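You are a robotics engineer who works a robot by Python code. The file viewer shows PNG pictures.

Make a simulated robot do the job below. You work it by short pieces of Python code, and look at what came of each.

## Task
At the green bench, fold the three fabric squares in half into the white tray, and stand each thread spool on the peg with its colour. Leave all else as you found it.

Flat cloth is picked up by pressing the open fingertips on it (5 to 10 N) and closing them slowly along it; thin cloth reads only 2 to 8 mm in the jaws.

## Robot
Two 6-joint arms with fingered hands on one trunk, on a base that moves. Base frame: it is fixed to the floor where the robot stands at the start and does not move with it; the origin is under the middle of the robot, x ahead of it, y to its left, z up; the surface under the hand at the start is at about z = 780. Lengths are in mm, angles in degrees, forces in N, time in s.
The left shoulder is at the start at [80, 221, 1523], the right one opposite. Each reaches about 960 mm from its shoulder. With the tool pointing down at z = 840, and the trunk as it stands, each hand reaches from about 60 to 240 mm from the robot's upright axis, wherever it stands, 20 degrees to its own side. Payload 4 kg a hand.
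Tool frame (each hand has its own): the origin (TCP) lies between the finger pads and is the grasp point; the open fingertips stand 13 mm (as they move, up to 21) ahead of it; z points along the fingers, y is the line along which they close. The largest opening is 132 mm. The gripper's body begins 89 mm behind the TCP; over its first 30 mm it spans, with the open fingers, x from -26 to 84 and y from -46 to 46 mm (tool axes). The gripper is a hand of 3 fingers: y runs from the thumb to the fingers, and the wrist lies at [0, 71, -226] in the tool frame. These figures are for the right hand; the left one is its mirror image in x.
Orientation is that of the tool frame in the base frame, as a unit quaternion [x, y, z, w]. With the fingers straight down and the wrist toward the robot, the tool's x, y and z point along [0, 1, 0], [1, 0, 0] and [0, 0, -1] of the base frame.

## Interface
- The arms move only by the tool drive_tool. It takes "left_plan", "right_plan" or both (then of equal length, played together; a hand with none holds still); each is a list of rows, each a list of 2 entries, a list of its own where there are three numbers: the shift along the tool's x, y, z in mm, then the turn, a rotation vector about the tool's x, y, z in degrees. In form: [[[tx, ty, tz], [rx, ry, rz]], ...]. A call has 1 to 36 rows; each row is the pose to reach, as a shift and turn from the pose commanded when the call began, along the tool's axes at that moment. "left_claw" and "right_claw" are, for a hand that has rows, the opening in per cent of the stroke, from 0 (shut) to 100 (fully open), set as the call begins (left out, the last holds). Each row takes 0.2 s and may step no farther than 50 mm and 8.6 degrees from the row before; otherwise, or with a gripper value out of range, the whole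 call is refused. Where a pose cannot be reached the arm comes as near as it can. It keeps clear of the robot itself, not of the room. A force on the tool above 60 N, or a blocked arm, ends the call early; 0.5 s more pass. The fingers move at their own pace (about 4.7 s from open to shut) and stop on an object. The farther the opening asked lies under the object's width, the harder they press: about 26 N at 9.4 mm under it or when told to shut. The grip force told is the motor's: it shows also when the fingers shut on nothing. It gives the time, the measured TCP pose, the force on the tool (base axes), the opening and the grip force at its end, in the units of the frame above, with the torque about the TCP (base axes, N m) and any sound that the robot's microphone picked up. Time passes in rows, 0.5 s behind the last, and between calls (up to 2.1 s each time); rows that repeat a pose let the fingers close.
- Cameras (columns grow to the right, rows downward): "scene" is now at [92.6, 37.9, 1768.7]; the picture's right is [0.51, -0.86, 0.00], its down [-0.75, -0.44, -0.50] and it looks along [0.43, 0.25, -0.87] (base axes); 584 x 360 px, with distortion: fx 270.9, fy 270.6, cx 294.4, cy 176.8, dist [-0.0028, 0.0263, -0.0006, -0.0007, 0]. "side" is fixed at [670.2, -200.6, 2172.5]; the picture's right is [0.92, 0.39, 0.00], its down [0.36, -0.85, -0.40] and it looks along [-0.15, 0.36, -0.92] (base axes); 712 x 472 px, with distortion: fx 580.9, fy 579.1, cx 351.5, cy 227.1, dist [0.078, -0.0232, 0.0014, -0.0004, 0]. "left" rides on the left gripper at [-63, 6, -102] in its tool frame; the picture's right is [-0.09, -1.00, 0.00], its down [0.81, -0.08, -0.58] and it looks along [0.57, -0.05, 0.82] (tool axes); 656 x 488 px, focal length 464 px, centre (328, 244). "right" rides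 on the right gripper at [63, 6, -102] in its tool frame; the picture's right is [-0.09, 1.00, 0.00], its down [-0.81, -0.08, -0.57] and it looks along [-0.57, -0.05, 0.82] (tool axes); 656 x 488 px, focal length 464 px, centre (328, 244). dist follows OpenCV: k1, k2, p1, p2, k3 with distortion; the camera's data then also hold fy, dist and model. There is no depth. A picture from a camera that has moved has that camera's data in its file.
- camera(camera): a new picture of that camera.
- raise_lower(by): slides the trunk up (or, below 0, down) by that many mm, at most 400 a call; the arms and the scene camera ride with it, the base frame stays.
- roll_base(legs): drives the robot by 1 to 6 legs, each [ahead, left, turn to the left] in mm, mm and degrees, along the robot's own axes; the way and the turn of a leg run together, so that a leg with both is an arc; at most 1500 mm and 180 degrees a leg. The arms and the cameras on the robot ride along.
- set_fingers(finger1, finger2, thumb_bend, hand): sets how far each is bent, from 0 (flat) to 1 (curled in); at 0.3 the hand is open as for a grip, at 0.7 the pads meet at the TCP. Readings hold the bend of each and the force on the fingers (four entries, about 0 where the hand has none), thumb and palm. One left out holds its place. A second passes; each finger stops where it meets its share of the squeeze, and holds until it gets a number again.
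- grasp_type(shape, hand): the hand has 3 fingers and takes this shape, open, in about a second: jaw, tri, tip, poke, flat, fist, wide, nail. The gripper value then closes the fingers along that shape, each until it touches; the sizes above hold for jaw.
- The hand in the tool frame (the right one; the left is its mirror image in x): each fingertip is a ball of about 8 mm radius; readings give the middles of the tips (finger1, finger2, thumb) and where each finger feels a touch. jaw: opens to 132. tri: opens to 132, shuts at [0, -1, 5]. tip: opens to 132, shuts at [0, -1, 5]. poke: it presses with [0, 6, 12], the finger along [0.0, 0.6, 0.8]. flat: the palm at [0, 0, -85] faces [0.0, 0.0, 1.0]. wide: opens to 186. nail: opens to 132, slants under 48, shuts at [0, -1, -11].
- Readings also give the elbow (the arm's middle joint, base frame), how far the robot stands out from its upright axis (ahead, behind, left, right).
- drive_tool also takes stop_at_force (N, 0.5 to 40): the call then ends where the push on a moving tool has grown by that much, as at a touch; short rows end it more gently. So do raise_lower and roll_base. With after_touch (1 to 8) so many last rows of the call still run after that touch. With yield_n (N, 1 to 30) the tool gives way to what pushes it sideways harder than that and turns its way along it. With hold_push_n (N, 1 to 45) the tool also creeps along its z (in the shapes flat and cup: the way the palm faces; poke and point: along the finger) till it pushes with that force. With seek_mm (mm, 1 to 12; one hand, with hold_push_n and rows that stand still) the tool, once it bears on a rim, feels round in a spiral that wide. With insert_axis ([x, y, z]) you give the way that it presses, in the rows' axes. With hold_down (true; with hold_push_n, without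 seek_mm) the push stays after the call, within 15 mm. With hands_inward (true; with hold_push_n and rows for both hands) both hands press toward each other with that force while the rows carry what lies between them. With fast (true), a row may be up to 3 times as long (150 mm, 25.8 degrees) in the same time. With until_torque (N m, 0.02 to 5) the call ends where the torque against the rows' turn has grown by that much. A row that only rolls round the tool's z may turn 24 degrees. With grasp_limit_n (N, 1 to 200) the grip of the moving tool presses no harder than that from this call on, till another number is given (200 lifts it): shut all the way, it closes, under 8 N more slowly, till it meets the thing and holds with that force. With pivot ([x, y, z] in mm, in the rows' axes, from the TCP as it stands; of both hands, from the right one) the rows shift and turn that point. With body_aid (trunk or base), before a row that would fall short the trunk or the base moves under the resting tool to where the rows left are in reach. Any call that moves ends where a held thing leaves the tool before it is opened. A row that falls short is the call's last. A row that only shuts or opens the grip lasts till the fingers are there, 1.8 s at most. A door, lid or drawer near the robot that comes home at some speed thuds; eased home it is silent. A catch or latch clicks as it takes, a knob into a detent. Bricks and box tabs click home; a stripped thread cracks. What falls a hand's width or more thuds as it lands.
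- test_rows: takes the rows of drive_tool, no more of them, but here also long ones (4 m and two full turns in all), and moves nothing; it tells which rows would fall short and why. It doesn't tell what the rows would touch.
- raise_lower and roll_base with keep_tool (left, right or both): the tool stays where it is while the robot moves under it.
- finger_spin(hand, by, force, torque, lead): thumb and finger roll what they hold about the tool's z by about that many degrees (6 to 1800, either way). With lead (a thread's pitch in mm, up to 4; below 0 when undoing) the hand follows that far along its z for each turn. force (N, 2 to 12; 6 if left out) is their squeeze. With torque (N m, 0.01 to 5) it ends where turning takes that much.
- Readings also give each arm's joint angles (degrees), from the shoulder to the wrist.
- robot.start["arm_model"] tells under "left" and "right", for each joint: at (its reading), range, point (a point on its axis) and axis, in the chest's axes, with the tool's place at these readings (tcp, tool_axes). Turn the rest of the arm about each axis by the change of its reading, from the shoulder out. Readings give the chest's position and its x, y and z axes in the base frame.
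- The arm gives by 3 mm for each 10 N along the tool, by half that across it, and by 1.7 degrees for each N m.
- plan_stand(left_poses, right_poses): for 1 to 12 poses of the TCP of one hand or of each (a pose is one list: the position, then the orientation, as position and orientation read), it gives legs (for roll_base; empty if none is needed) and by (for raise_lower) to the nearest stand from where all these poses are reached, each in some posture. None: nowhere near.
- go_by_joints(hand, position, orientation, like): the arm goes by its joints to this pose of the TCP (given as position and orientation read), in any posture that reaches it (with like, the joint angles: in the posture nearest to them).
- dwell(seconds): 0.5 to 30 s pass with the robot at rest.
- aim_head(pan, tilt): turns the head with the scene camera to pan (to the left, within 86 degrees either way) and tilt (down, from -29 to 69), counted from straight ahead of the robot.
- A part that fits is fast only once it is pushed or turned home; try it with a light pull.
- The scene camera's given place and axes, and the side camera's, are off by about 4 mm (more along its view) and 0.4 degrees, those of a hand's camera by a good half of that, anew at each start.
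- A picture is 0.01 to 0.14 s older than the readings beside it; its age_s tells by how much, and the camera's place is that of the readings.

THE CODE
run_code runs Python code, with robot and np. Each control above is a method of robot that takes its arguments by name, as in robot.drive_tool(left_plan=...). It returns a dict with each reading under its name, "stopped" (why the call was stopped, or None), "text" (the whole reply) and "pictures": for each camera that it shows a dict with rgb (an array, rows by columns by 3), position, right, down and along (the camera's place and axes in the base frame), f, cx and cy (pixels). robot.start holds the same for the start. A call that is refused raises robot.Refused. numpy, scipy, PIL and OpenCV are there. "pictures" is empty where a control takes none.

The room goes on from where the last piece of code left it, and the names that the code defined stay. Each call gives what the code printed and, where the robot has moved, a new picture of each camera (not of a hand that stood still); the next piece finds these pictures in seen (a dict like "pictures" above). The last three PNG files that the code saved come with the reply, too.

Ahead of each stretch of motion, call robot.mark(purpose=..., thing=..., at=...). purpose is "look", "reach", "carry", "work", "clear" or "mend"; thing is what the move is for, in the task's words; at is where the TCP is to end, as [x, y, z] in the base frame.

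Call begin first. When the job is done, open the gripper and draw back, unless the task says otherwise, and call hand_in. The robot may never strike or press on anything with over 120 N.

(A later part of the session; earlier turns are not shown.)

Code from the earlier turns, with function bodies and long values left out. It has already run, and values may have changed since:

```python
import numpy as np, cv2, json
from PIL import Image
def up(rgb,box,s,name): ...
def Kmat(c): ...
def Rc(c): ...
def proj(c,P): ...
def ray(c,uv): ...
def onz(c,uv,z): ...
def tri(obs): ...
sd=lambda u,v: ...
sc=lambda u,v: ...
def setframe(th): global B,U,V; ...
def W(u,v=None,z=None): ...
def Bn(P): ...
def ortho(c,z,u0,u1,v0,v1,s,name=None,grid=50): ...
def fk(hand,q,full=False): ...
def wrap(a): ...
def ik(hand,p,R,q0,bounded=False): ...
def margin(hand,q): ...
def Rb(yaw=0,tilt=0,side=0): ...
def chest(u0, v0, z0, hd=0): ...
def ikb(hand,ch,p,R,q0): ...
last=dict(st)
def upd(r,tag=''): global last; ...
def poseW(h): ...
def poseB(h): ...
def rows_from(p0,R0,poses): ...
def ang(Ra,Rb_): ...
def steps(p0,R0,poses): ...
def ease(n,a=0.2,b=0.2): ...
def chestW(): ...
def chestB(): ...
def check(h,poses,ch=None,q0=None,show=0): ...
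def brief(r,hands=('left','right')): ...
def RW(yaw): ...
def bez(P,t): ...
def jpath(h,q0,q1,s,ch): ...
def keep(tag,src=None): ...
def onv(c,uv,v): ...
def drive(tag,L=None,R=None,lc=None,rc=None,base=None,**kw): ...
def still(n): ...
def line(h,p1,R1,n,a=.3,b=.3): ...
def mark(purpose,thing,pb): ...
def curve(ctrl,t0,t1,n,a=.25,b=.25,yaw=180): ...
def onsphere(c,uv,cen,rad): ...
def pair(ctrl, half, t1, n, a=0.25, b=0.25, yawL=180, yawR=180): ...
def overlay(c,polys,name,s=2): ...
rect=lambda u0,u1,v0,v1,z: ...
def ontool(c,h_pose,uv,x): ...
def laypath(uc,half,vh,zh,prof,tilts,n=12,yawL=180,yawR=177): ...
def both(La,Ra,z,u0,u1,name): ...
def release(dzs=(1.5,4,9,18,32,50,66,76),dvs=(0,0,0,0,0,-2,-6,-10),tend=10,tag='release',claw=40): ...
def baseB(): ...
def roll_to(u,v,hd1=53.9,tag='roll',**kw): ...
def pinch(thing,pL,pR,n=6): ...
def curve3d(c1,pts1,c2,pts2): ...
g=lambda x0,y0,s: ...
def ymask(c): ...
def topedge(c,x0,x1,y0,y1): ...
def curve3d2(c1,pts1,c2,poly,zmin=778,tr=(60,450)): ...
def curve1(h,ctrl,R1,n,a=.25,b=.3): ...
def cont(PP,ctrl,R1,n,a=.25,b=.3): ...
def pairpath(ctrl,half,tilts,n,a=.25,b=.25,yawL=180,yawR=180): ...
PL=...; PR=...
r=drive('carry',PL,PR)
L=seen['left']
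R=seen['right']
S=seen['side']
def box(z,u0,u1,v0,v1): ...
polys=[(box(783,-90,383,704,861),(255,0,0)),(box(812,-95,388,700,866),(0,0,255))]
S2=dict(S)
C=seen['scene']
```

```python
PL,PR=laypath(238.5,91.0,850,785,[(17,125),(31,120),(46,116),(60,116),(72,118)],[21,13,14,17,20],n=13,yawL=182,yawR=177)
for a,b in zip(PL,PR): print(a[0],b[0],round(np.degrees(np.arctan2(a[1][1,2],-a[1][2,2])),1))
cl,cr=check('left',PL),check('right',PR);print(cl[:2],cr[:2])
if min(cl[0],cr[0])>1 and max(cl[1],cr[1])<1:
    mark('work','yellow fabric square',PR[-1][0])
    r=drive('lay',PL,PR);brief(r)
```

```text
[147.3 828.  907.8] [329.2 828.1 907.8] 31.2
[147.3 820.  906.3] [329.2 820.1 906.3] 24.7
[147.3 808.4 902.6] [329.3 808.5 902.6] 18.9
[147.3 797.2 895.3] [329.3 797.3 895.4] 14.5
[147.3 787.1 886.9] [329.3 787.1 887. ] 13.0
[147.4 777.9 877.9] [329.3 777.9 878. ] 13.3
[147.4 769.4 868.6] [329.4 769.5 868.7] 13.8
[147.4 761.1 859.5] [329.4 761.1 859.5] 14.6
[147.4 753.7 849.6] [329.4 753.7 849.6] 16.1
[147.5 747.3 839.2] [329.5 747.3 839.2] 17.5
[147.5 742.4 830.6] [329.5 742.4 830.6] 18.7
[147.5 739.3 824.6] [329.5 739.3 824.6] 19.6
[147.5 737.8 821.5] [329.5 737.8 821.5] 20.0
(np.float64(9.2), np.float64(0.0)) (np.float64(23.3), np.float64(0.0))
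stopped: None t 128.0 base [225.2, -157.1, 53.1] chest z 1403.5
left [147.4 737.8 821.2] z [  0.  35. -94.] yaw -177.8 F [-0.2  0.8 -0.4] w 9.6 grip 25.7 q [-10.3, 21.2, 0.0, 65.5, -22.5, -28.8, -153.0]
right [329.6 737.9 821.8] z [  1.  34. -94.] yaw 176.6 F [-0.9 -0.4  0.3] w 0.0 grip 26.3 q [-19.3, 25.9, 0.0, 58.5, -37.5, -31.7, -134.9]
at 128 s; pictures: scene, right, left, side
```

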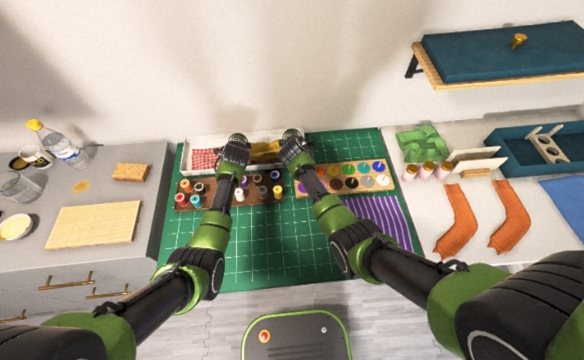

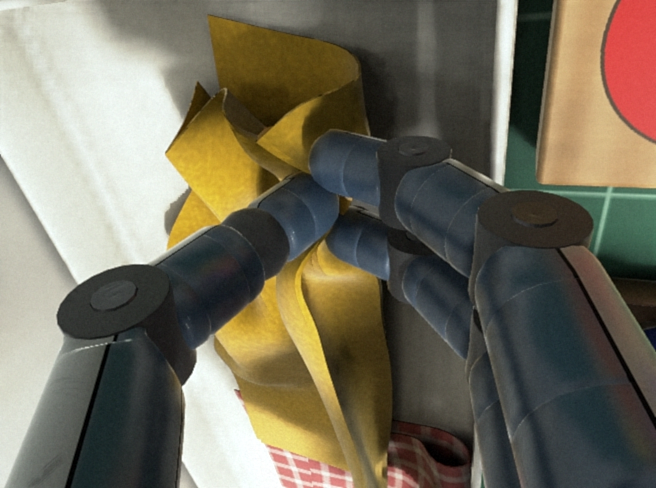

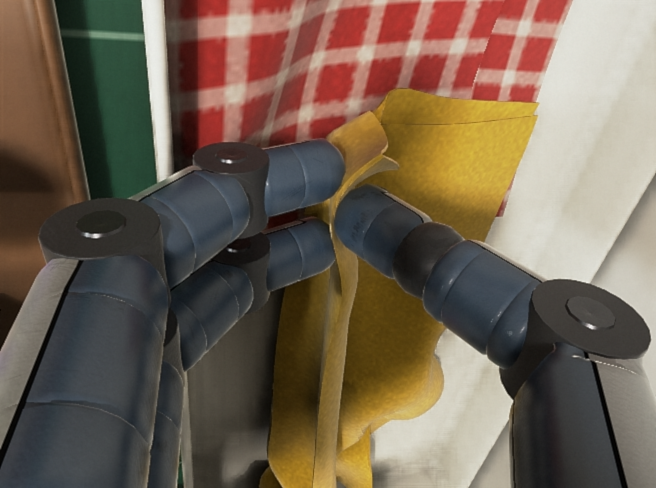

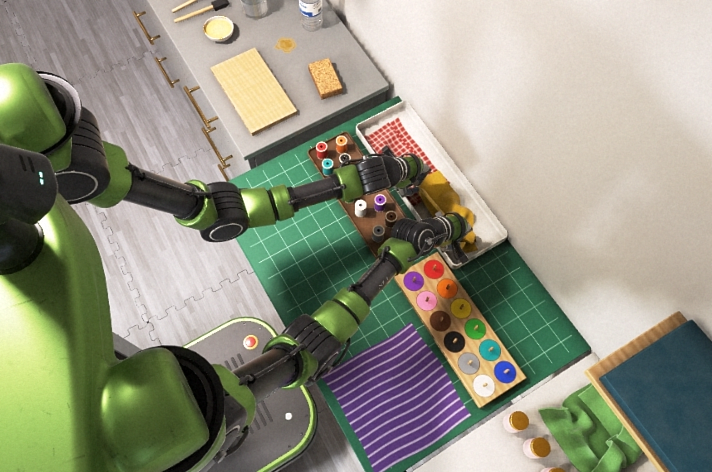

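```python
keep('38')
L=seen['left'];R=seen['right'];S=seen['side']
S2=dict(S);S2['position']=S['position']+W([6,0,0])
ortho(S2,787,80,420,680,880,3,'a.png',grid=25)
both(L,R,787,80,420,'b.png')
up(R['rgb'],(130,0,460,488),2,'c.png')
```

```text
at 128 s; pictures: t2.png, b.png, c.png
```

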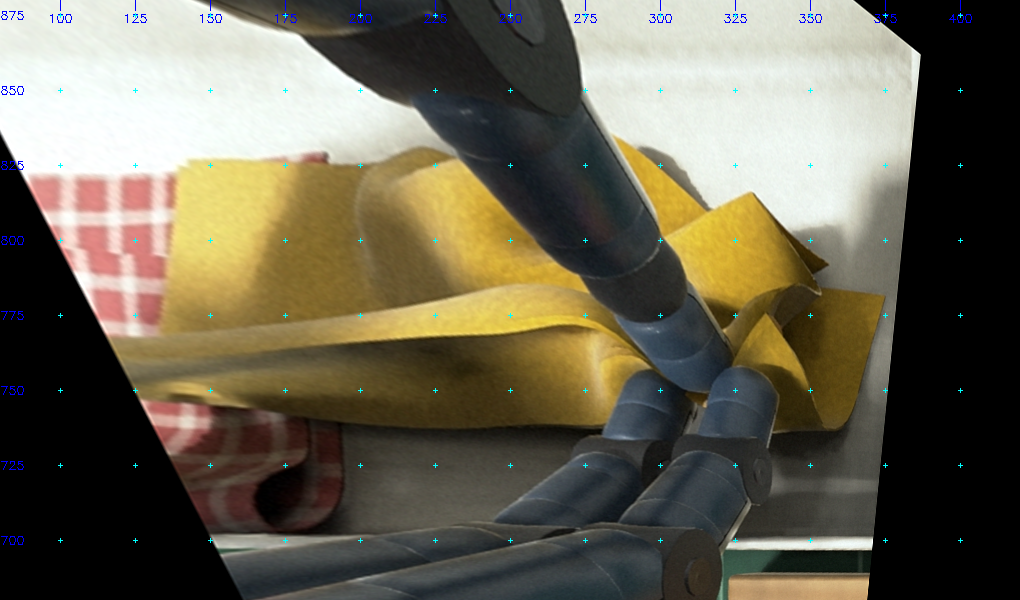

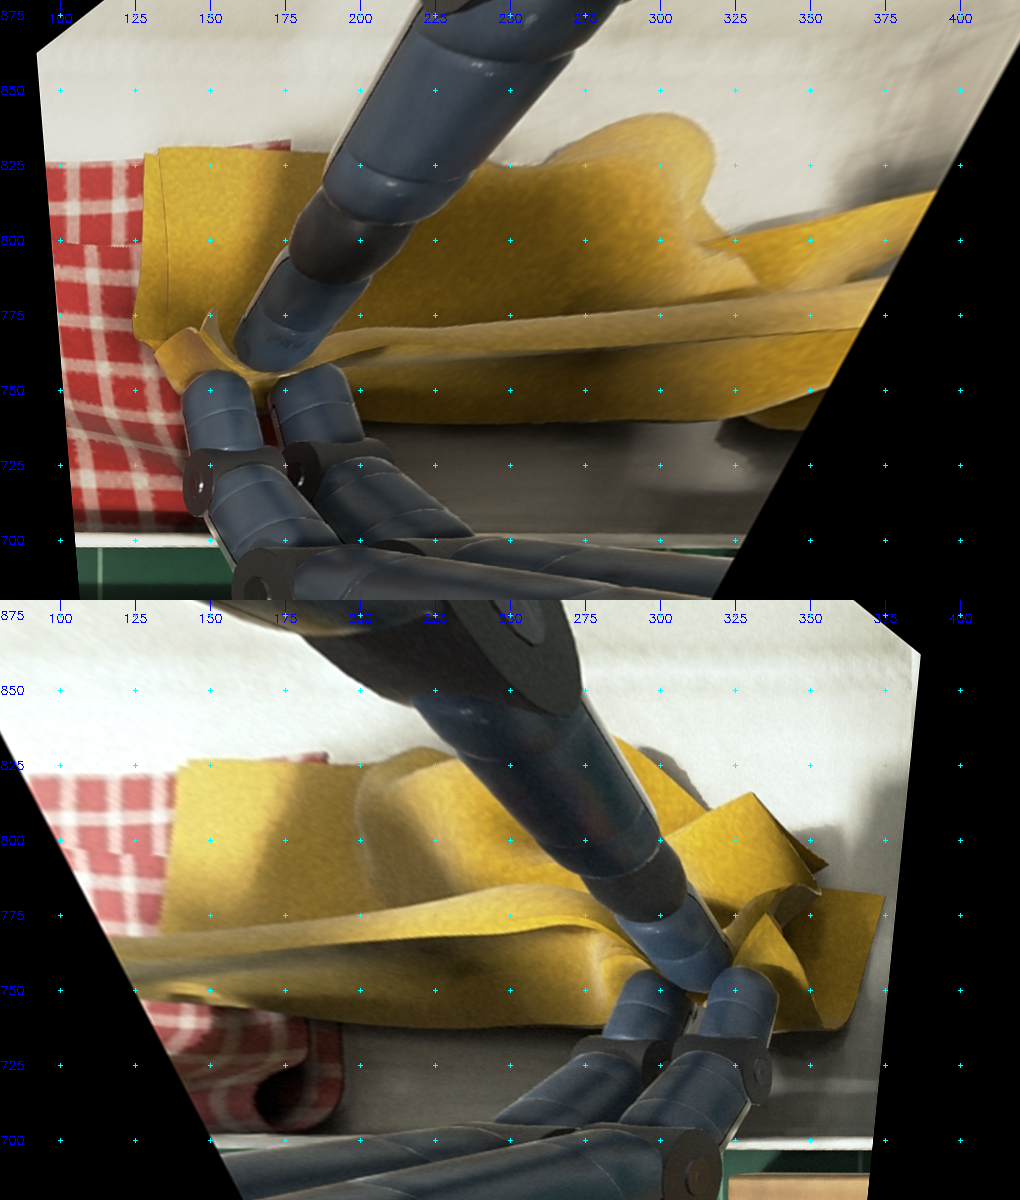

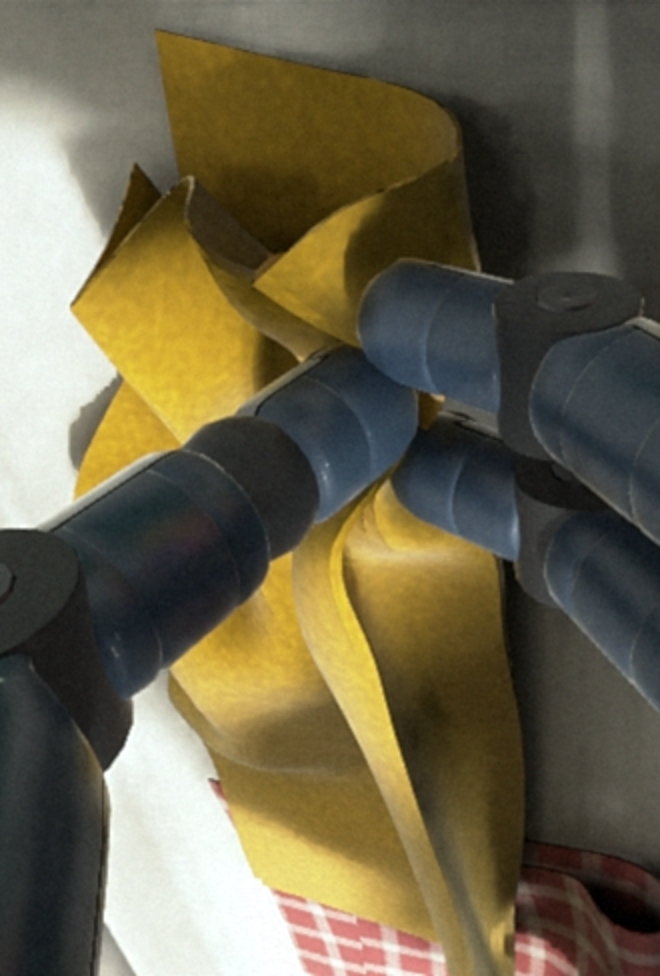

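```python
PP=release()
print(check('left',PP['left'])[:2],check('right',PP['right'])[:2])
mark('clear','yellow fabric square',PP['right'][-1][0])
r=drive('release',PP['left'],PP['right'],40,40);brief(r)
```

```text
(np.float64(4.2), np.float64(0.0)) (np.float64(18.7), np.float64(0.0))
stopped: None t 131.0 base [225.2, -157.1, 53.1] chest z 1403.5
left [148.4 728.4 896.5] z [ -0.  18. -98.] yaw 180.0 F [-0.1  0.7 -0.8] w 53.7 grip 0.1 q [-9.7, 24.8, 0.0, 76.4, -10.1, -51.7, -167.3]
right [329.  727.3 897.4] z [ -1.  18. -98.] yaw 177.0 F [ 0.1 -0.2 -0.7] w 53.4 grip 0.1 q [-18.2, 28.4, 0.0, 70.8, -19.3, -52.3, -153.6]
at 131 s; pictures: scene, right, left, side
```

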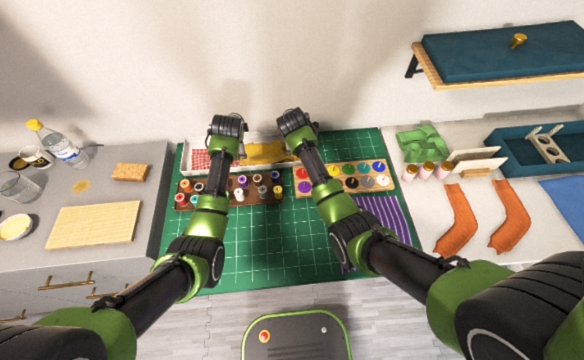

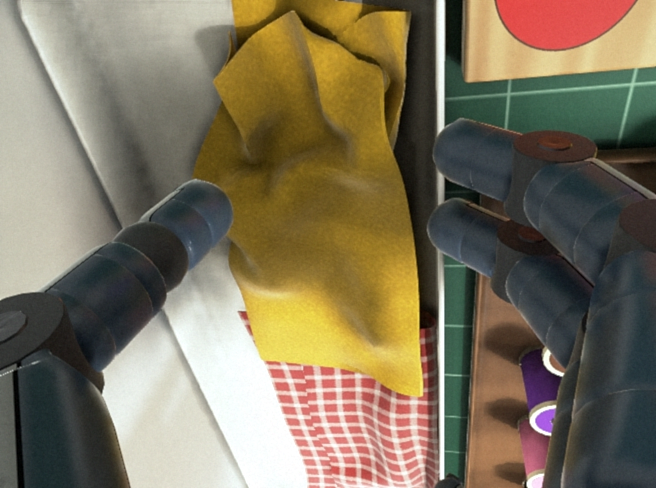

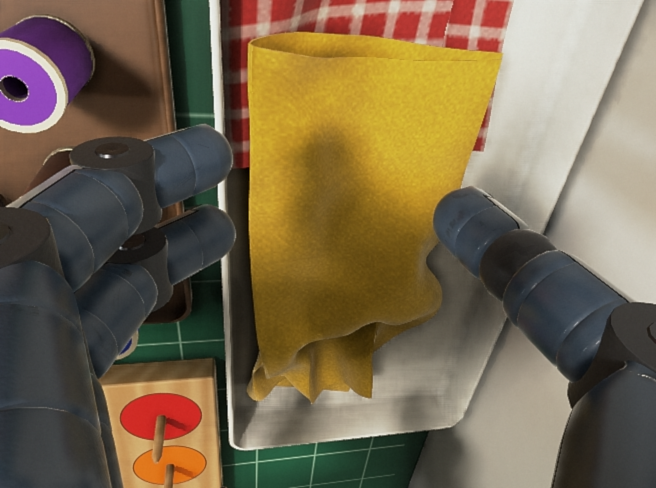

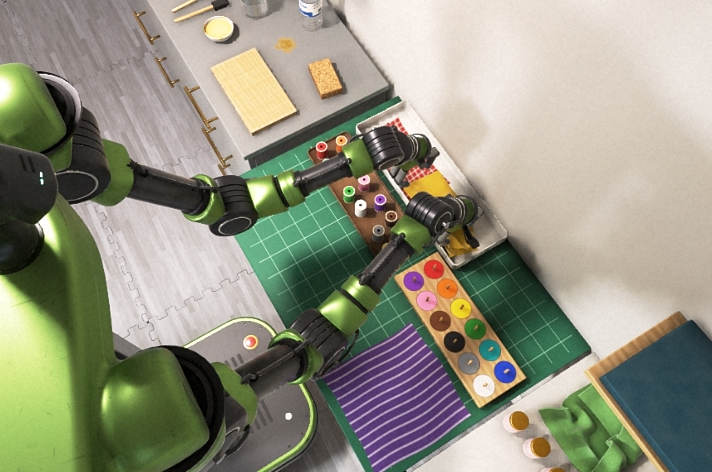

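```python
keep('39')
L=seen['left'];R=seen['right'];S=seen['side']
S2=dict(S);S2['position']=S['position']+W([6,0,0])
up(R['rgb'],(170,0,450,240),4,'a.png')
up(L['rgb'],(220,240,480,440),4,'c.png')
ortho(L,790,80,420,680,880,3,'t1.png',grid=25);ortho(R,790,80,420,680,880,3,'t2.png',grid=25)
im=np.vstack([np.array(Image.open('t1.png')),np.array(Image.open('t2.png'))])
Image.fromarray(im).save('b.png')
up(R['rgb'],(170,0,450,240),4,'a.png')
up(L['rgb'],(220,240,480,440),4,'c.png')
print(Bn(L['position']),Bn(R['position']))
```

```text
[ 84.8 704.3 996.4] [392.7 700.8 995.4]
at 131 s; pictures: b.png, a.png, c.png
```

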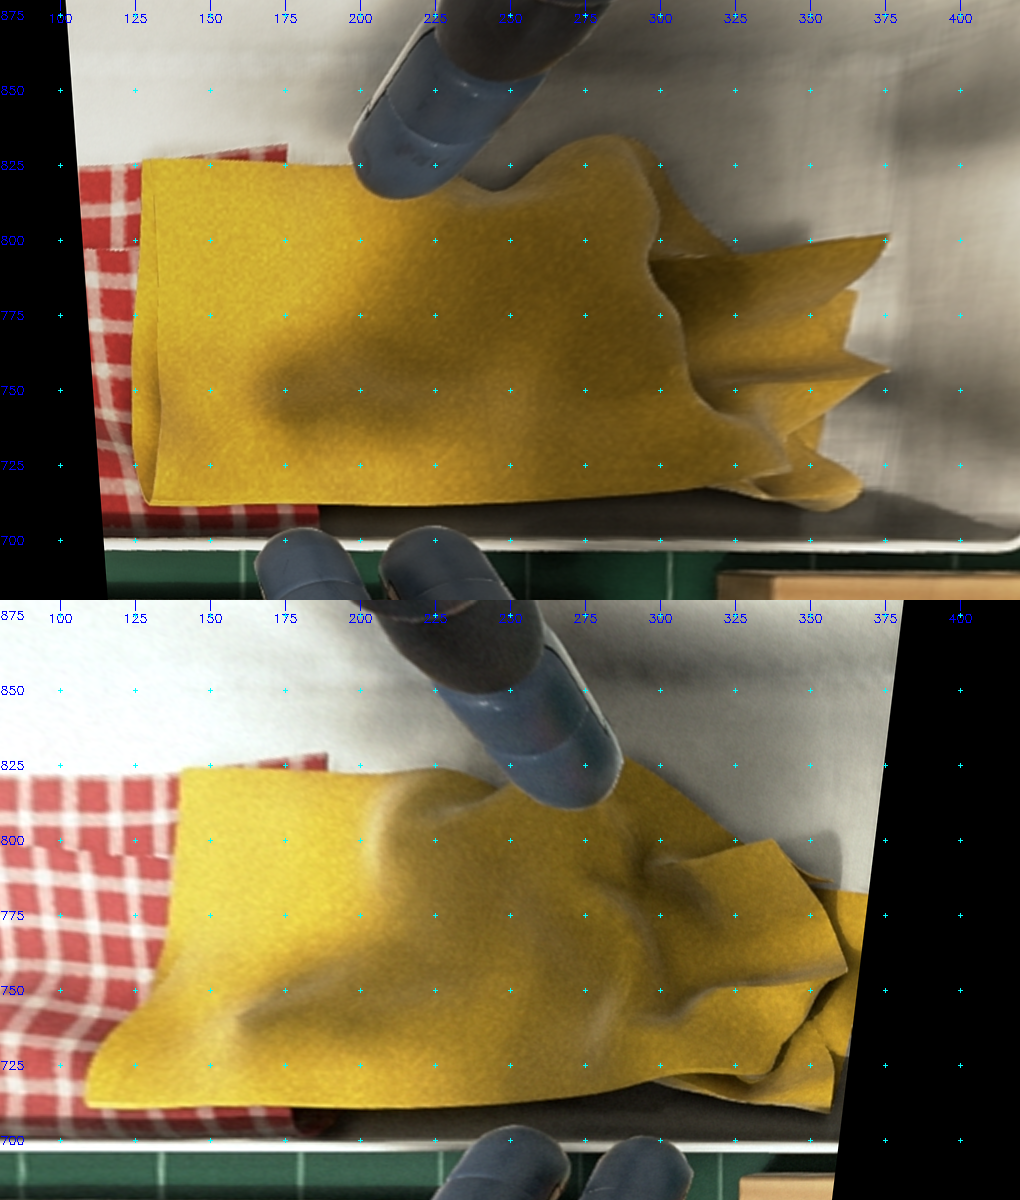

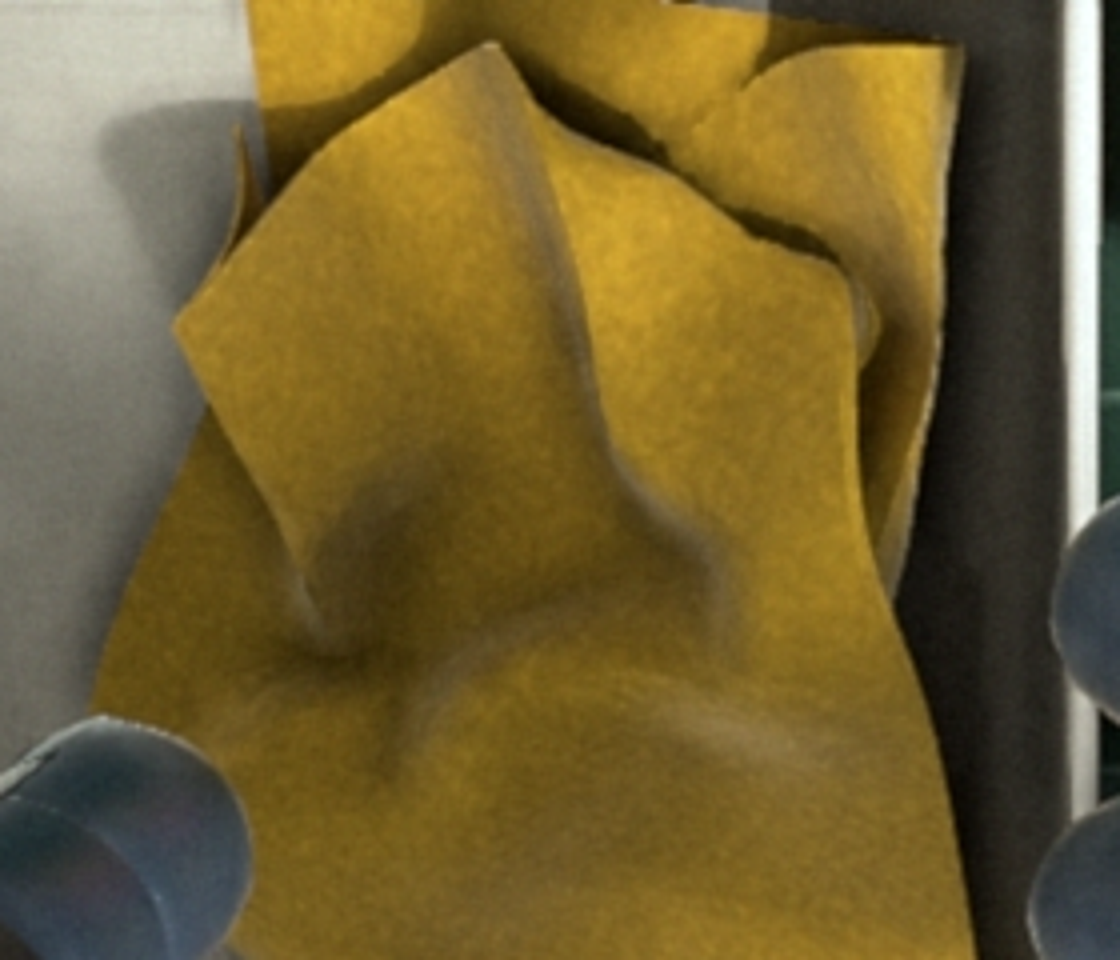

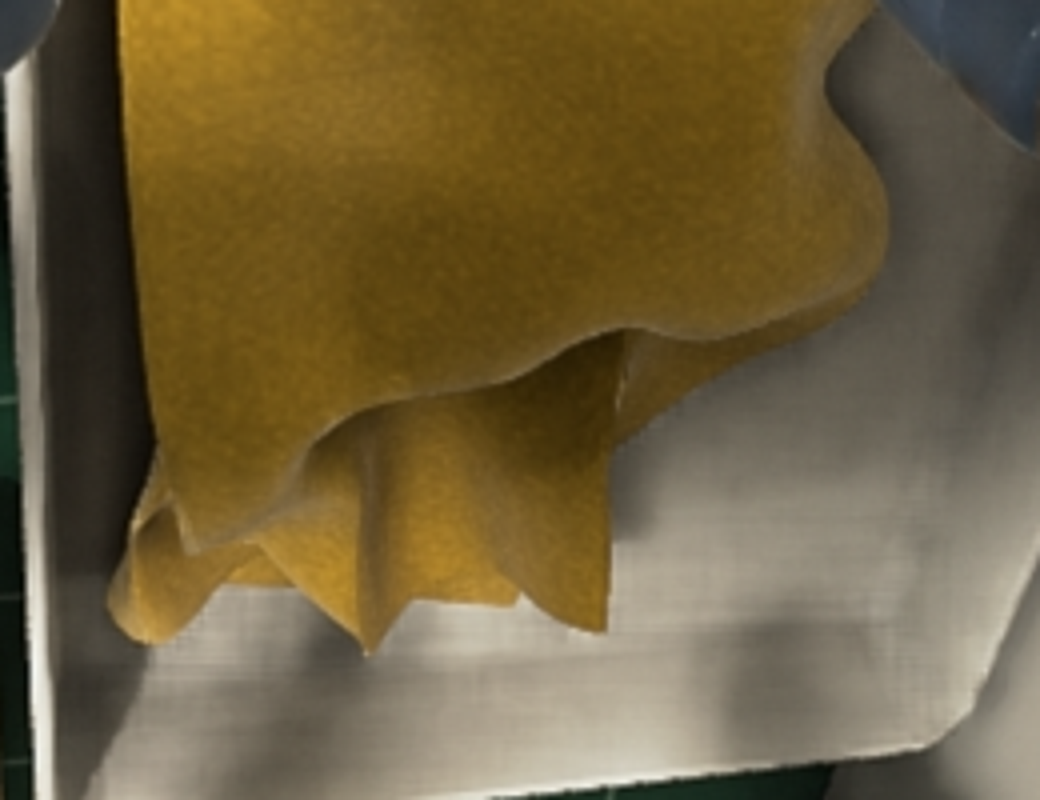

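```python
def Lp(x,y): return (220+x/4-.375,240+y/4-.375)
def Rp(x,y): return (170+x/4-.375,y/4-.375)
for nm,l,r_ in [('A',Lp(607,632),Rp(175,325)),('B',Lp(368,655),Rp(492,43)),('foldS',Lp(120,610),Rp(962,45)),('topfold',Lp(190,552),Rp(845,265)),('Abase',Lp(625,335),Rp(305,600))]:
    P,e=tri([(L,l),(R,r_)]);print(nm,Bn(P),e)
print('lower corner',Bn(onz(L,Lp(518,605),784)[0]),'top corner',[Bn(onz(R,Rp(238,122),z)[0]) for z in (785,795)])
print('lower edge',Bn(onz(L,Lp(230,586),784)[0]),Bn(onz(R,Rp(665,3),784)[0]),Bn(onz(R,Rp(248,0),784)[0]))
up(S['rgb'],(400,150,520,280),8,'c.png')
ortho(S2,787,80,420,680,880,3,'a.png',grid=25)
```

```text
A [343.4 790.4 812.7] [array([-1.7, -0.5]), array([-2.8,  0.6])]
B [363.6 754.4 798.9] [array([-0.2, -0. ]), array([-0.4,  0.1])]
foldS [356.6 710.5 790.2] [array([-2.1,  0.1]), array([-3.6,  0.5])]
topfold [337.7 722.6 794.2] [array([-1.1, -0. ]), array([-1.7,  0.2])]
Abase [300.8 794.8 786.6] [array([-0.2, -0.1]), array([-0.3,  0.1])]
lower corner [373.7 786.2 784. ] top corner [array([357.1, 788.3, 785. ]), array([358.8, 784.2, 795. ])]
lower edge [360.8 731.6 784. ] [362.9 739.3 784. ] [368.6 784.2 784. ]
at 131 s; pictures: c.png, a.png
```

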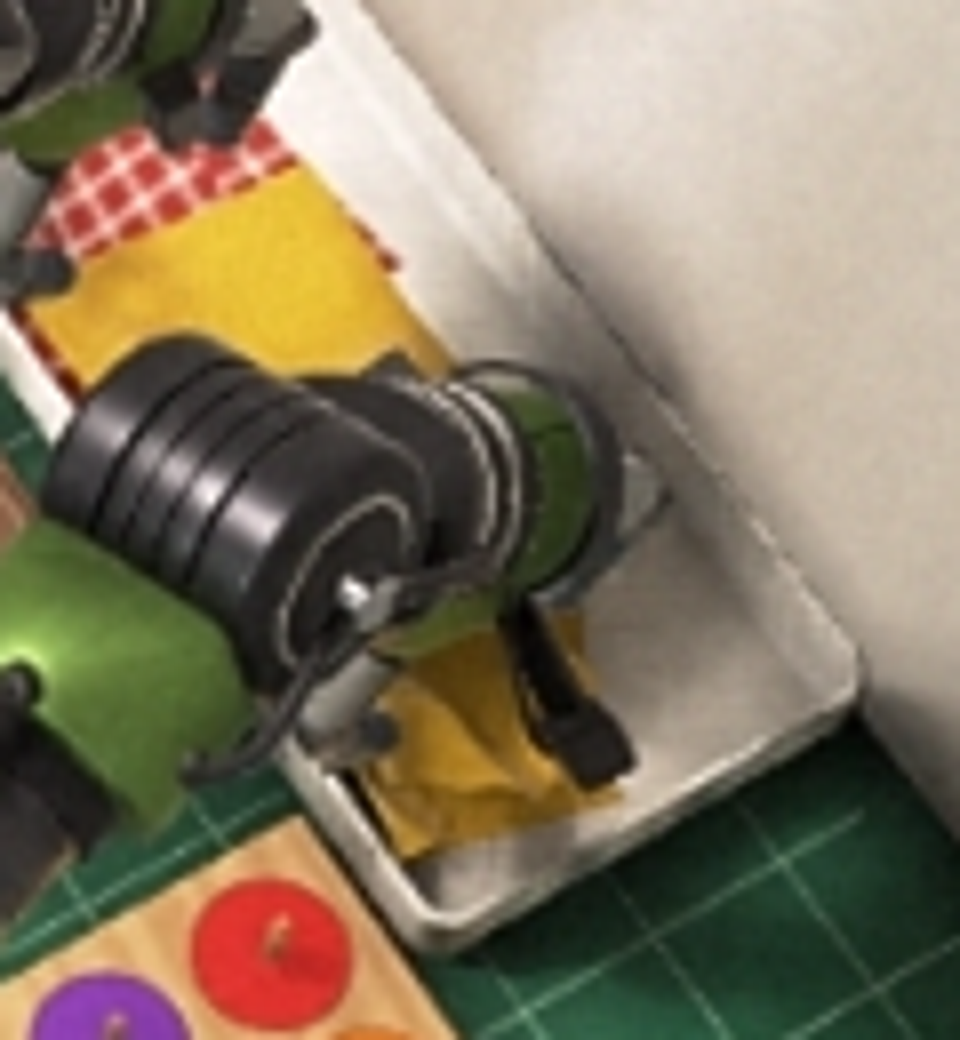

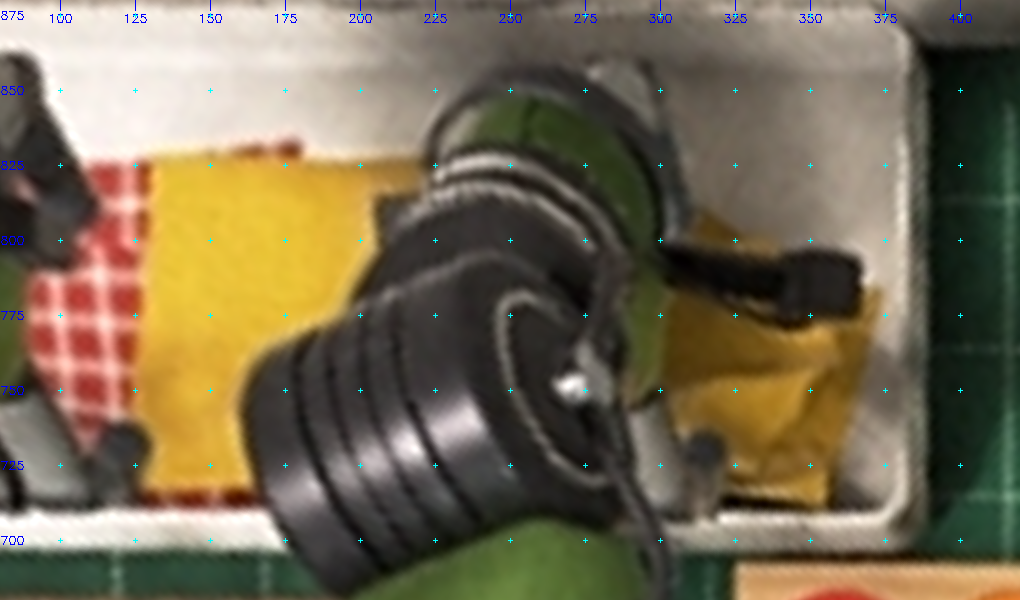

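```python
def tips(h,p,R,claw):
    y=8+claw/100*66;sx=1 if h=='right' else -1
    return np.array([p+R@np.array(t) for t in([12*sx,y,5],[-12*sx,y,5],[0,-y-1,4])])
RR=Rb(103,12,-5);RL=Rb(270,3,0)
pR=np.array([367,776,792.5])-RR@np.array([12,57.5,5])
pL=np.array([35,772,798.])
print(pR,tips('right',pR,RR,75));print(tips('left',pL,RL,100))
PL=curve1('left',[(90,745,900),(35,768,890),pL+[0,0,50]],RL,15,.2,.25)
PR=curve1('right',[(375,750,900),pR+[0,-4,92],pR+[0,0,55]],RR,15,.2,.25)
cl=check('left',PL+[(pL,RL),(pL+[0,27,0],RL)]);cr=check('right',PR+[(pR,RR),(pR+[2,43,0],RR)])
print(cl[:2],cl[2][-1],cr[:2],cr[2][-1])
print(steps(*poseB('left'),PL),steps(*poseB('right'),PR))
ortho(R,786,-100,240,680,880,3,'a.png',grid=25)
ortho(S2,786,-100,240,680,880,3,'b.png',grid=25)
```

```text
[419.3 799.  807.1] [[367.  776.  792.5]
 [361.2 798.9 796.9]
 [476.1 812.8 810.9]]
[[109.  760.3 792.4]
 [109.  784.2 793.6]
 [-40.  772.2 794. ]]
(np.float64(7.2), np.float64(53.9)) [ -2.8  54.    0.   12.1 -43.9 -62.3 -65.3] (np.float64(10.1), np.float64(67.5)) [-12.4  53.8   0.   12.1 -55.6 -55.  -59. ]
(np.float64(11.505893160314768), np.float64(7.18636634310412)) (np.float64(10.499912168110438), np.float64(5.829590164228687))
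at 131 s; pictures: a.png, b.png
```

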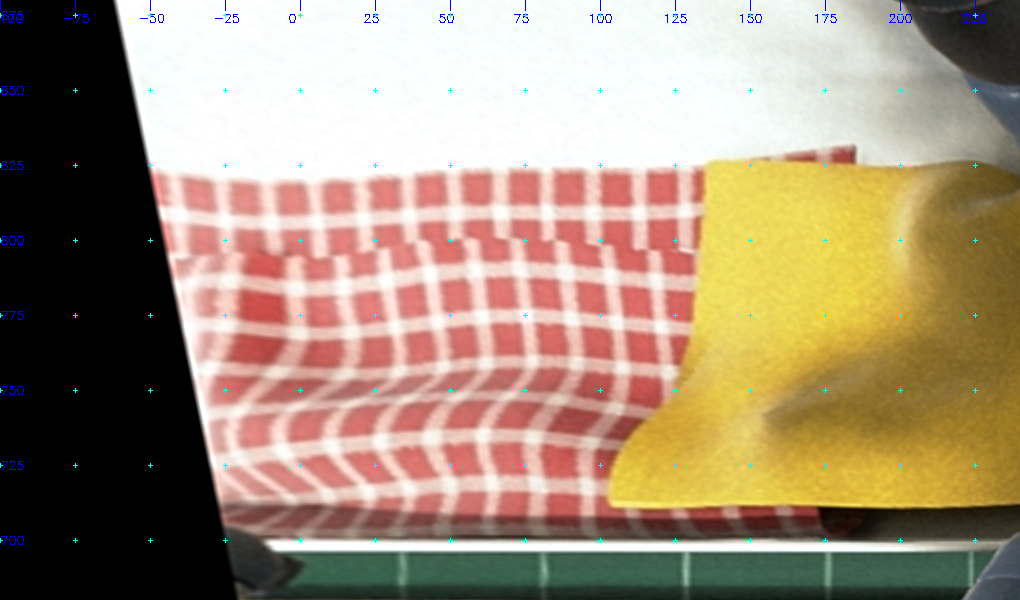

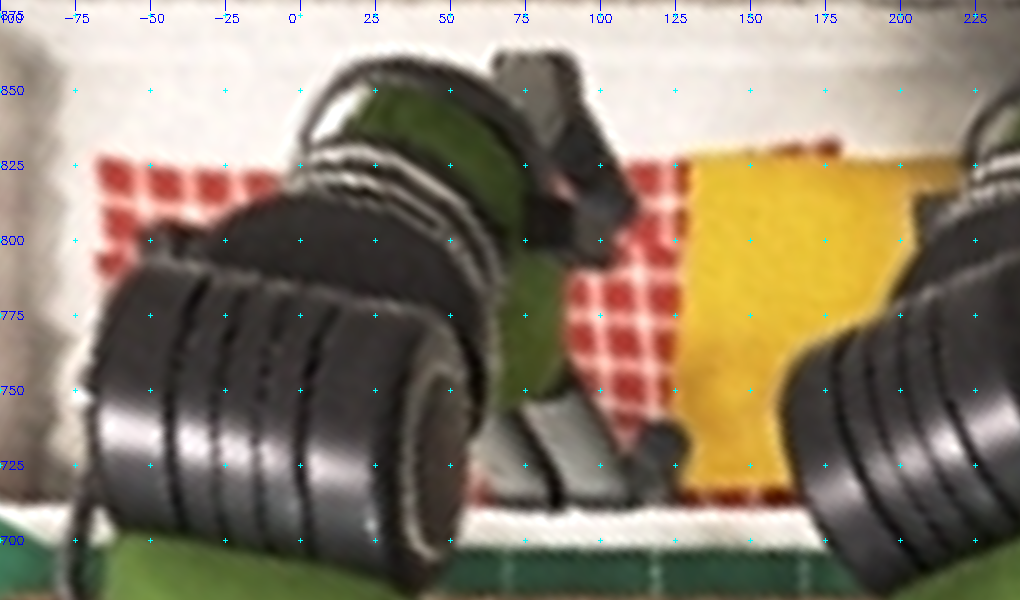

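```python
for t in (18,22,26,30):
    RR=Rb(103,t,-3);sl=np.degrees(np.arctan((12*np.sin(np.radians(t))+1)/149));RL=Rb(270,t,-sl)
    pR=np.array([367,776,792.5])-RR@np.array([12,57.5,5])
    pL=np.array([-38,778,793.5])-RL@np.array([0,-75,4])
    PL=curve1('left',[(90,735,900),pL+[0,-15,90],pL+[0,-10,45]],RL,15,.2,.25)
    PR=curve1('right',[(375,745,900),pR+[0,-15,90],pR+[0,-10,50]],RR,15,.2,.25)
    cl=check('left',PL+[(pL,RL),(pL+[0,27,0],RL)]);cr=check('right',PR+[(pR,RR),(pR+[2,43,0],RR)])
    print(t,cl[:2],cl[2][-1],cr[:2],cr[2][-1]);print(tips('left',pL,RL,100).round(1).tolist(),tips('right',pR,RR,75).round(1).tolist())
```

```text
18 (np.float64(7.1), np.float64(25.2)) [ -2.9  52.4   0.   12.1 -47.8 -55.8 -54.7] (np.float64(10.1), np.float64(54.6)) [-12.3  53.    0.   12.1 -57.6 -52.8 -54.2]
[[111.1, 766.9, 793.5], [110.8, 789.7, 801.0], [-38.0, 778.0, 793.5]] [[367.0, 776.0, 792.5], [361.2, 798.2, 799.4], [476.5, 811.6, 810.9]]
22 (np.float64(7.1), np.float64(17.5)) [ -3.   51.7   0.   12.1 -49.6 -54.1 -51.2] (np.float64(10.1), np.float64(47.3)) [-12.6  52.4   0.   12.1 -60.3 -52.  -50.3]
[[111.1, 767.2, 793.6], [110.8, 789.5, 802.6], [-38.0, 778.0, 793.5]] [[367.0, 776.0, 792.5], [361.2, 797.7, 801.0], [476.4, 810.7, 813.3]]
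26 (np.float64(7.1), np.float64(10.4)) [ -3.2  51.    0.   12.1 -51.8 -52.5 -47.2] (np.float64(10.1), np.float64(40.6)) [-13.   51.8   0.   12.1 -63.4 -51.4 -46. ]
[[111.1, 767.7, 793.6], [110.7, 789.2, 804.1], [-38.0, 778.0, 793.5]] [[367.0, 776.0, 792.5], [361.1, 797.0, 802.5], [476.3, 809.5, 815.7]]
30 (np.float64(7.0), np.float64(3.8)) [ -3.3  50.2   0.   12.1 -54.4 -50.8 -42.6] (np.float64(10.1), np.float64(34.4)) [-13.3  51.    0.   12.1 -66.7 -50.8 -41.4]
[[111.2, 768.1, 793.6], [110.6, 788.9, 805.6], [-38.0, 778.0, 793.5]] [[367.0, 776.0, 792.5], [361.0, 796.3, 803.9], [476.1, 808.2, 818.0]]
at 131 s; pictures: none, as the robot has not moved
```

```python
ch0=chestB()
print({k:v for k,v in last.items() if 'stand' in k or 'out' in k or 'elbow' in k})
for dz in(-60,-90,-120):
  ch=(ch0[0]+[0,0,dz],ch0[1])
  for t in (12,18):
    RR=Rb(103,t,-3);sl=np.degrees(np.arctan((12*np.sin(np.radians(t))+1)/149));RL=Rb(270,t,-sl)
    pR=np.array([367,776,792.5])-RR@np.array([12,57.5,5])
    pL=np.array([-38,778,793.5])-RL@np.array([0,-75,4])
    PL=curve1('left',[(90,735,900),pL+[0,-15,90],pL+[0,-10,45]],RL,15,.2,.25)
    PR=curve1('right',[(375,745,900),pR+[0,-15,90],pR+[0,-10,50]],RR,15,.2,.25)
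    cl=check('left',[poseB('left')]+PL+[(pL,RL),(pL+[0,27,0],RL)],ch);cr=check('right',[poseB('right')]+PR+[(pR,RR),(pR+[2,43,0],RR)],ch)
    print(dz,t,cl[:2],cl[2][0],cl[2][-1],cr[:2],cr[2][-1])
```

```text
{'left_elbow': [235.0, 172.0, 1079.0], 'right_elbow': [518.0, -22.0, 1092.0], 'stands out': [780.0, 290.0, 300.0, 310.0], "left joints allow a turn about the tool's z of": [0.0, -140.0], "right joints allow a turn about the tool's z of": [100.0, -10.0]}
-60 12 (np.float64(2.6), np.float64(15.8)) [  -9.3   26.7    0.    83.1   -8.6  -60.3 -169.4] [ -3.2  58.    0.   12.1 -43.4 -65.3 -64.5] (np.float64(10.1), np.float64(44.4)) [-12.4  58.3   0.   12.1 -51.4 -60.2 -64.7]
-60 18 (np.float64(2.6), np.float64(2.3)) [  -9.3   26.7    0.    83.1   -8.6  -60.3 -169.4] [ -3.4  57.3   0.   12.1 -45.1 -63.1 -60.3] (np.float64(10.1), np.float64(31.6)) [-12.9  57.6   0.   12.1 -54.7 -58.9 -59.7]
-90 12 (np.float64(1.9), np.float64(6.6)) [  -9.3   28.     0.    86.2   -8.3  -64.6 -170.1] [ -3.3  60.4   0.   12.1 -42.5 -68.8 -66.9] (np.float64(10.1), np.float64(35.0)) [-12.6  60.7   0.   12.1 -50.4 -63.3 -67.2]
-90 18 (np.float64(1.9), np.float64(0.0)) [  -9.3   28.     0.    86.2   -8.3  -64.6 -170.1] [ -3.4  50.4   0.   31.2 -41.6 -72.4 -69.5] (np.float64(10.1), np.float64(21.9)) [-13.2  60.    0.   12.1 -53.5 -62.1 -62.4]
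-120 12 (np.float64(1.2), np.float64(0.0)) [  -9.3   29.6    0.    88.9   -8.   -68.8 -170.8] [ -3.4  58.5   0.   21.2 -40.8 -75.4 -72.4] (np.float64(10.1), np.float64(26.7)) [-12.8  63.1   0.   12.1 -49.4 -66.3 -69.7]
-120 18 (np.float64(1.2), np.float64(0.0)) [  -9.3   29.6    0.    88.9   -8.   -68.8 -170.8] [ -3.4  48.2   0.   40.5 -40.3 -77.8 -74.3] (np.float64(10.1), np.float64(13.2)) [-13.4  62.4   0.   12.1 -52.4 -65.1 -65.1]
at 131 s; pictures: none, as the robot has not moved
```

```python
C=seen['scene']
print('cam',Bn(C['position']))
for uv in[(296,311),(296,359),(296,289)]:
    print(uv,[Bn(onz(C,uv,z)[0]) for z in(0,250,350,781)])
for dv in(50,65,80):
  ch=(ch0[0]+[0,dv,0],ch0[1])
  for t in (12,18):
    RR=Rb(103,t,-3);sl=np.degrees(np.arctan((12*np.sin(np.radians(t))+1)/149));RL=Rb(270,t,-sl)
    pR=np.array([367,776,792.5])-RR@np.array([12,57.5,5])
    pL=np.array([-38,778,793.5])-RL@np.array([0,-75,4])
    PL=curve1('left',[(90,735,900),pL+[0,-15,90],pL+[0,-10,45]],RL,15,.2,.25)
    PR=curve1('right',[(375,745,900),pR+[0,-15,90],pR+[0,-10,50]],RR,15,.2,.25)
    cl=check('left',PL[2:]+[(pL,RL),(pL+[0,27,0],RL)],ch);cr=check('right',PR[2:]+[(pR,RR),(pR+[2,43,0],RR)],ch)
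    print(dv,t,cl[:2],cl[2][0],cl[2][-1],cr[:2],cr[2][-1])
```

```text
cam [ 281.3  111.8 1651.3]
(296, 311) [array([306.1, 269.1,   0. ]), array([302.4, 245.3, 250. ]), array([300.9, 235.8, 350. ]), array([294.4, 194.7, 781. ])]
(296, 359) [array([285.1,  53.5,   0. ]), array([284.6,  62.3, 250. ]), array([284.3,  65.8, 350. ]), array([283.3,  81.1, 781. ])]
(296, 289) [array([317. , 381.4,   0. ]), array([311.6, 340.6, 250. ]), array([309.5, 324.3, 350. ]), array([300.2, 253.9, 781. ])]
50 12 (np.float64(10.1), np.float64(5.1)) [  -9.5   17.9    0.    86.6  -19.   -57.8 -152. ] [ -3.6  52.4   0.   12.1 -44.8 -63.4 -60.8] (np.float64(10.1), np.float64(33.6)) [-13.5  53.    0.   12.1 -52.8 -59.5 -60.5]
50 18 (np.float64(20.1), np.float64(0.0)) [  -9.2   17.3    0.    87.1  -18.4  -57.  -151.9] [ -3.7  42.1   0.   31.3 -43.7 -66.6 -63.3] (np.float64(10.1), np.float64(21.5)) [-14.1  52.2   0.   12.1 -56.6 -58.4 -54.9]
65 12 (np.float64(19.9), np.float64(0.0)) [  -9.8   15.6    0.    89.8  -19.1  -58.9 -152.1] [ -3.8  44.9   0.   26.7 -42.5 -69.7 -66.5] (np.float64(10.1), np.float64(24.1)) [-14.   52.8   0.   12.1 -52.6 -61.3 -60.7]
65 18 (np.float64(20.0), np.float64(0.0)) [  -9.6   15.1    0.    90.4  -18.5  -58.  -152. ] [ -3.8  36.8   0.   40.9 -42.5 -69.8 -66.4] (np.float64(10.1), np.float64(12.0)) [-14.7  51.9   0.   12.1 -56.3 -60.3 -55.1]
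80 12 (np.float64(20.0), np.float64(0.0)) [ -10.1   13.3    0.    93.   -19.2  -59.8 -152. ] [ -3.9  38.9   0.   38.1 -41.3 -73.7 -70.1] (np.float64(10.1), np.float64(14.8)) [-14.5  52.5   0.   12.1 -52.3 -63.1 -60.9]
80 18 (np.float64(20.1), np.float64(0.0)) [  -9.9   12.8    0.    93.5  -18.6  -58.9 -151.9] [ -4.   32.8   0.   48.  -41.8 -72.1 -68.4] (np.float64(10.1), np.float64(2.6)) [-15.3  51.6   0.   12.1 -56.1 -62.1 -55.1]
at 131 s; pictures: none, as the robot has not moved
```

```python
DV=85
ch=(ch0[0]+[0,DV,0],ch0[1])
RR=Rb(103,24,2);t=14;sl=np.degrees(np.arctan((12*np.sin(np.radians(t))+1)/149));RL=Rb(270,t,-sl)
pR=np.array([367,776,792.5])-RR@np.array([12,57.5,5])
pL=np.array([-38,780,793.5])-RL@np.array([0,-75,4])
hL=pL+[0,-8,72];hR=pR+[0,-14,74]
print(pL,pR,tips('right',pR,RR,75).round(1).tolist())
PL=curve1('left',[(100,712,897),hL+[12,-DV,18],hL+[0,-DV,0]],RL,14,.15,.2)
PR=curve1('right',[(370,712,898),hR+[-10,-DV,10],hR+[0,-DV,0]],RR,14,.15,.2)
cl=check('left',PL);cr=check('right',PR);print(cl[:2],cr[:2])
c2=check('left',[(hL,RL),(pL,RL),(pL+[0,27,0],RL)],ch,cl[2][-1]);c3=check('right',[(hR,RR),(pR,RR),(pR+[2,43,0],RR)],ch,cr[2][-1])
print(c2[:2],c2[2][-1],c3[:2],c3[2][-1],steps(*poseB('left'),PL))
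print(min(tips('left',p,R_,100)[:,2].min() for p,R_ in PL),min(tips('right',p,R_,75)[:,2].min() for p,R_ in PR))
if max(cl[1],cr[1],c2[1],c3[1])<1:
    mark('mend','yellow fabric square',hR)
    r=drive('hover',PL,PR,100,75);brief(r)
    if not r['stopped']:
        b=baseB()[0];r=roll_to(b[0],b[1]+DV);brief(r);print(baseB())
```

```text
[ 36.9 779.  799.3] [420.8 796.5 805.2] [[367.0, 776.0, 792.5], [361.9, 797.4, 802.2], [477.8, 810.1, 804.9]]
(np.float64(7.9), np.float64(0.0)) (np.float64(21.5), np.float64(0.0))
(np.float64(26.8), np.float64(0.0)) [ -4.   35.8   0.   43.4 -41.3 -73.9 -70.2] (np.float64(35.0), np.float64(0.0)) [-14.2  37.1   0.   38.9 -50.5 -64.  -61.5] (np.float64(10.214017291196823), np.float64(7.394851411162853))
865.5 866.5
stopped: None t 134.4 base [225.2, -157.1, 53.1] chest z 1403.5
left [ 37.1 684.9 872. ] z [  2.  24. -97.] yaw -90.0 F [ 0.3  0.3 -0.3] w 131.4 grip 0.1 q [-4.6, 25.8, 0.0, 72.6, -39.8, -89.1, -82.4]
right [421.  697.7 879.5] z [ -3.  41. -91.] yaw 102.0 F [-0.3  0.   0.4] w 99.0 grip 0.0 q [-15.7, 22.3, 0.0, 76.1, -45.3, -80.0, -77.9]
stopped: None t 136.6 base [275.5, -90.6, 54.2] chest z 1403.5
left [ 26.9 766.8 872.1] z [  2.  24. -97.] yaw -89.3 F [-0.2  0.3 -0.7] w 131.4 grip 0.1 q [-4.6, 25.9, 0.0, 72.4, -39.8, -89.0, -82.5]
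right [410.6 784.4 879.8] z [ -4.  41. -91.] yaw 103.0 F [0.1 0.2 0. ] w 99.0 grip 0.0 q [-15.8, 22.3, 0.0, 76.0, -45.3, -80.0, -77.9]
(array([276. ,  89.1,   0. ]), 54.2)
at 137 s; pictures: scene, right, left, side
```

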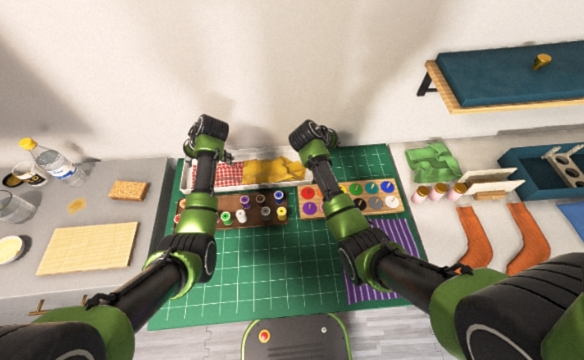

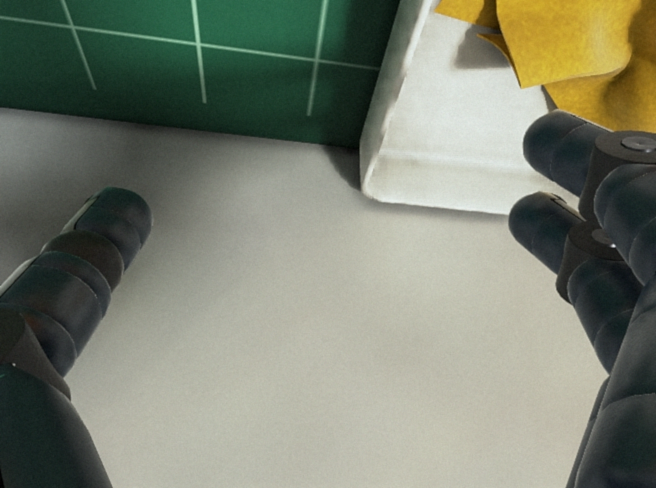

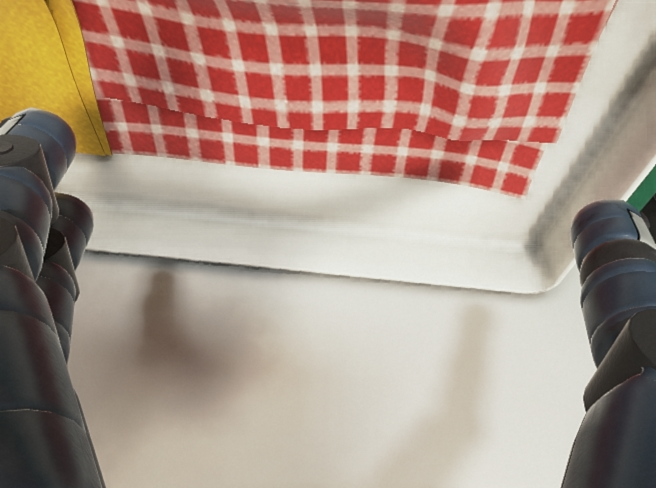

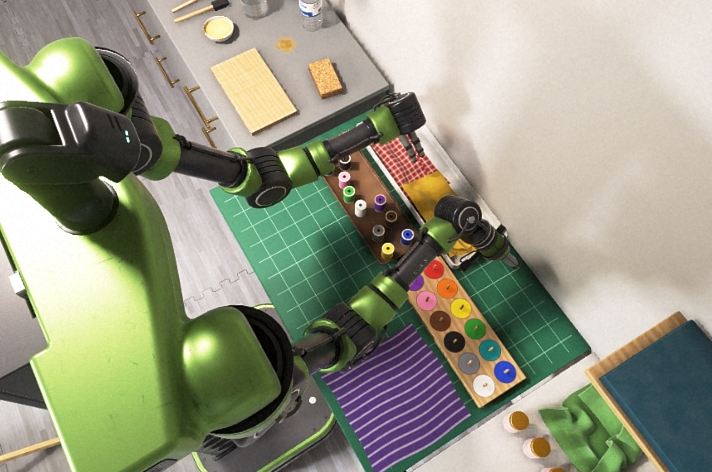

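```python
keep('40')
L=seen['left'];R=seen['right']
print(last['left_fingertips'],last['right_fingertips'])
ortho(L,785,-110,160,700,880,4,'a.png',grid=25)
ortho(R,784,280,420,740,880,6,'b.png',grid=10)
up(R['rgb'],(340,0,656,230),4,'c.png')
print(Bn(onz(R,(434,13),784)[0]),Bn(onz(R,(476,35),785)[0]))
for uv in[(361,190),(380,80),(399,5),(392,80),(405,80),(415,40)]: print(uv,Bn(onz(R,uv,812)[0]),Bn(onz(R,uv,783)[0]))
```

```text
[[-11.7, 74.2, 4.9], [11.9, 73.8, 4.8], [0.1, -75.5, 4.1]] [[12.5, 57.3, 4.8], [-11.2, 56.8, 4.7], [0.2, -58.8, 4.3]]
[373.1 783.7 784. ] [354.6 789.2 785. ]
(361, 190) [386.  857.4 812. ] [378.1 894.3 783. ]
(380, 80) [392.1 794.  812. ] [385.5 817.3 783. ]
(399, 5) [393. 766. 812.] [386.5 783.2 783. ]
(392, 80) [387.9 793.4 812. ] [380.4 816.5 783. ]
(405, 80) [383.4 792.6 812. ] [374.9 815.6 783. ]
(415, 40) [384.7 776.8 812. ] [376.4 796.3 783. ]
at 137 s; pictures: a.png, b.png, c.png
```

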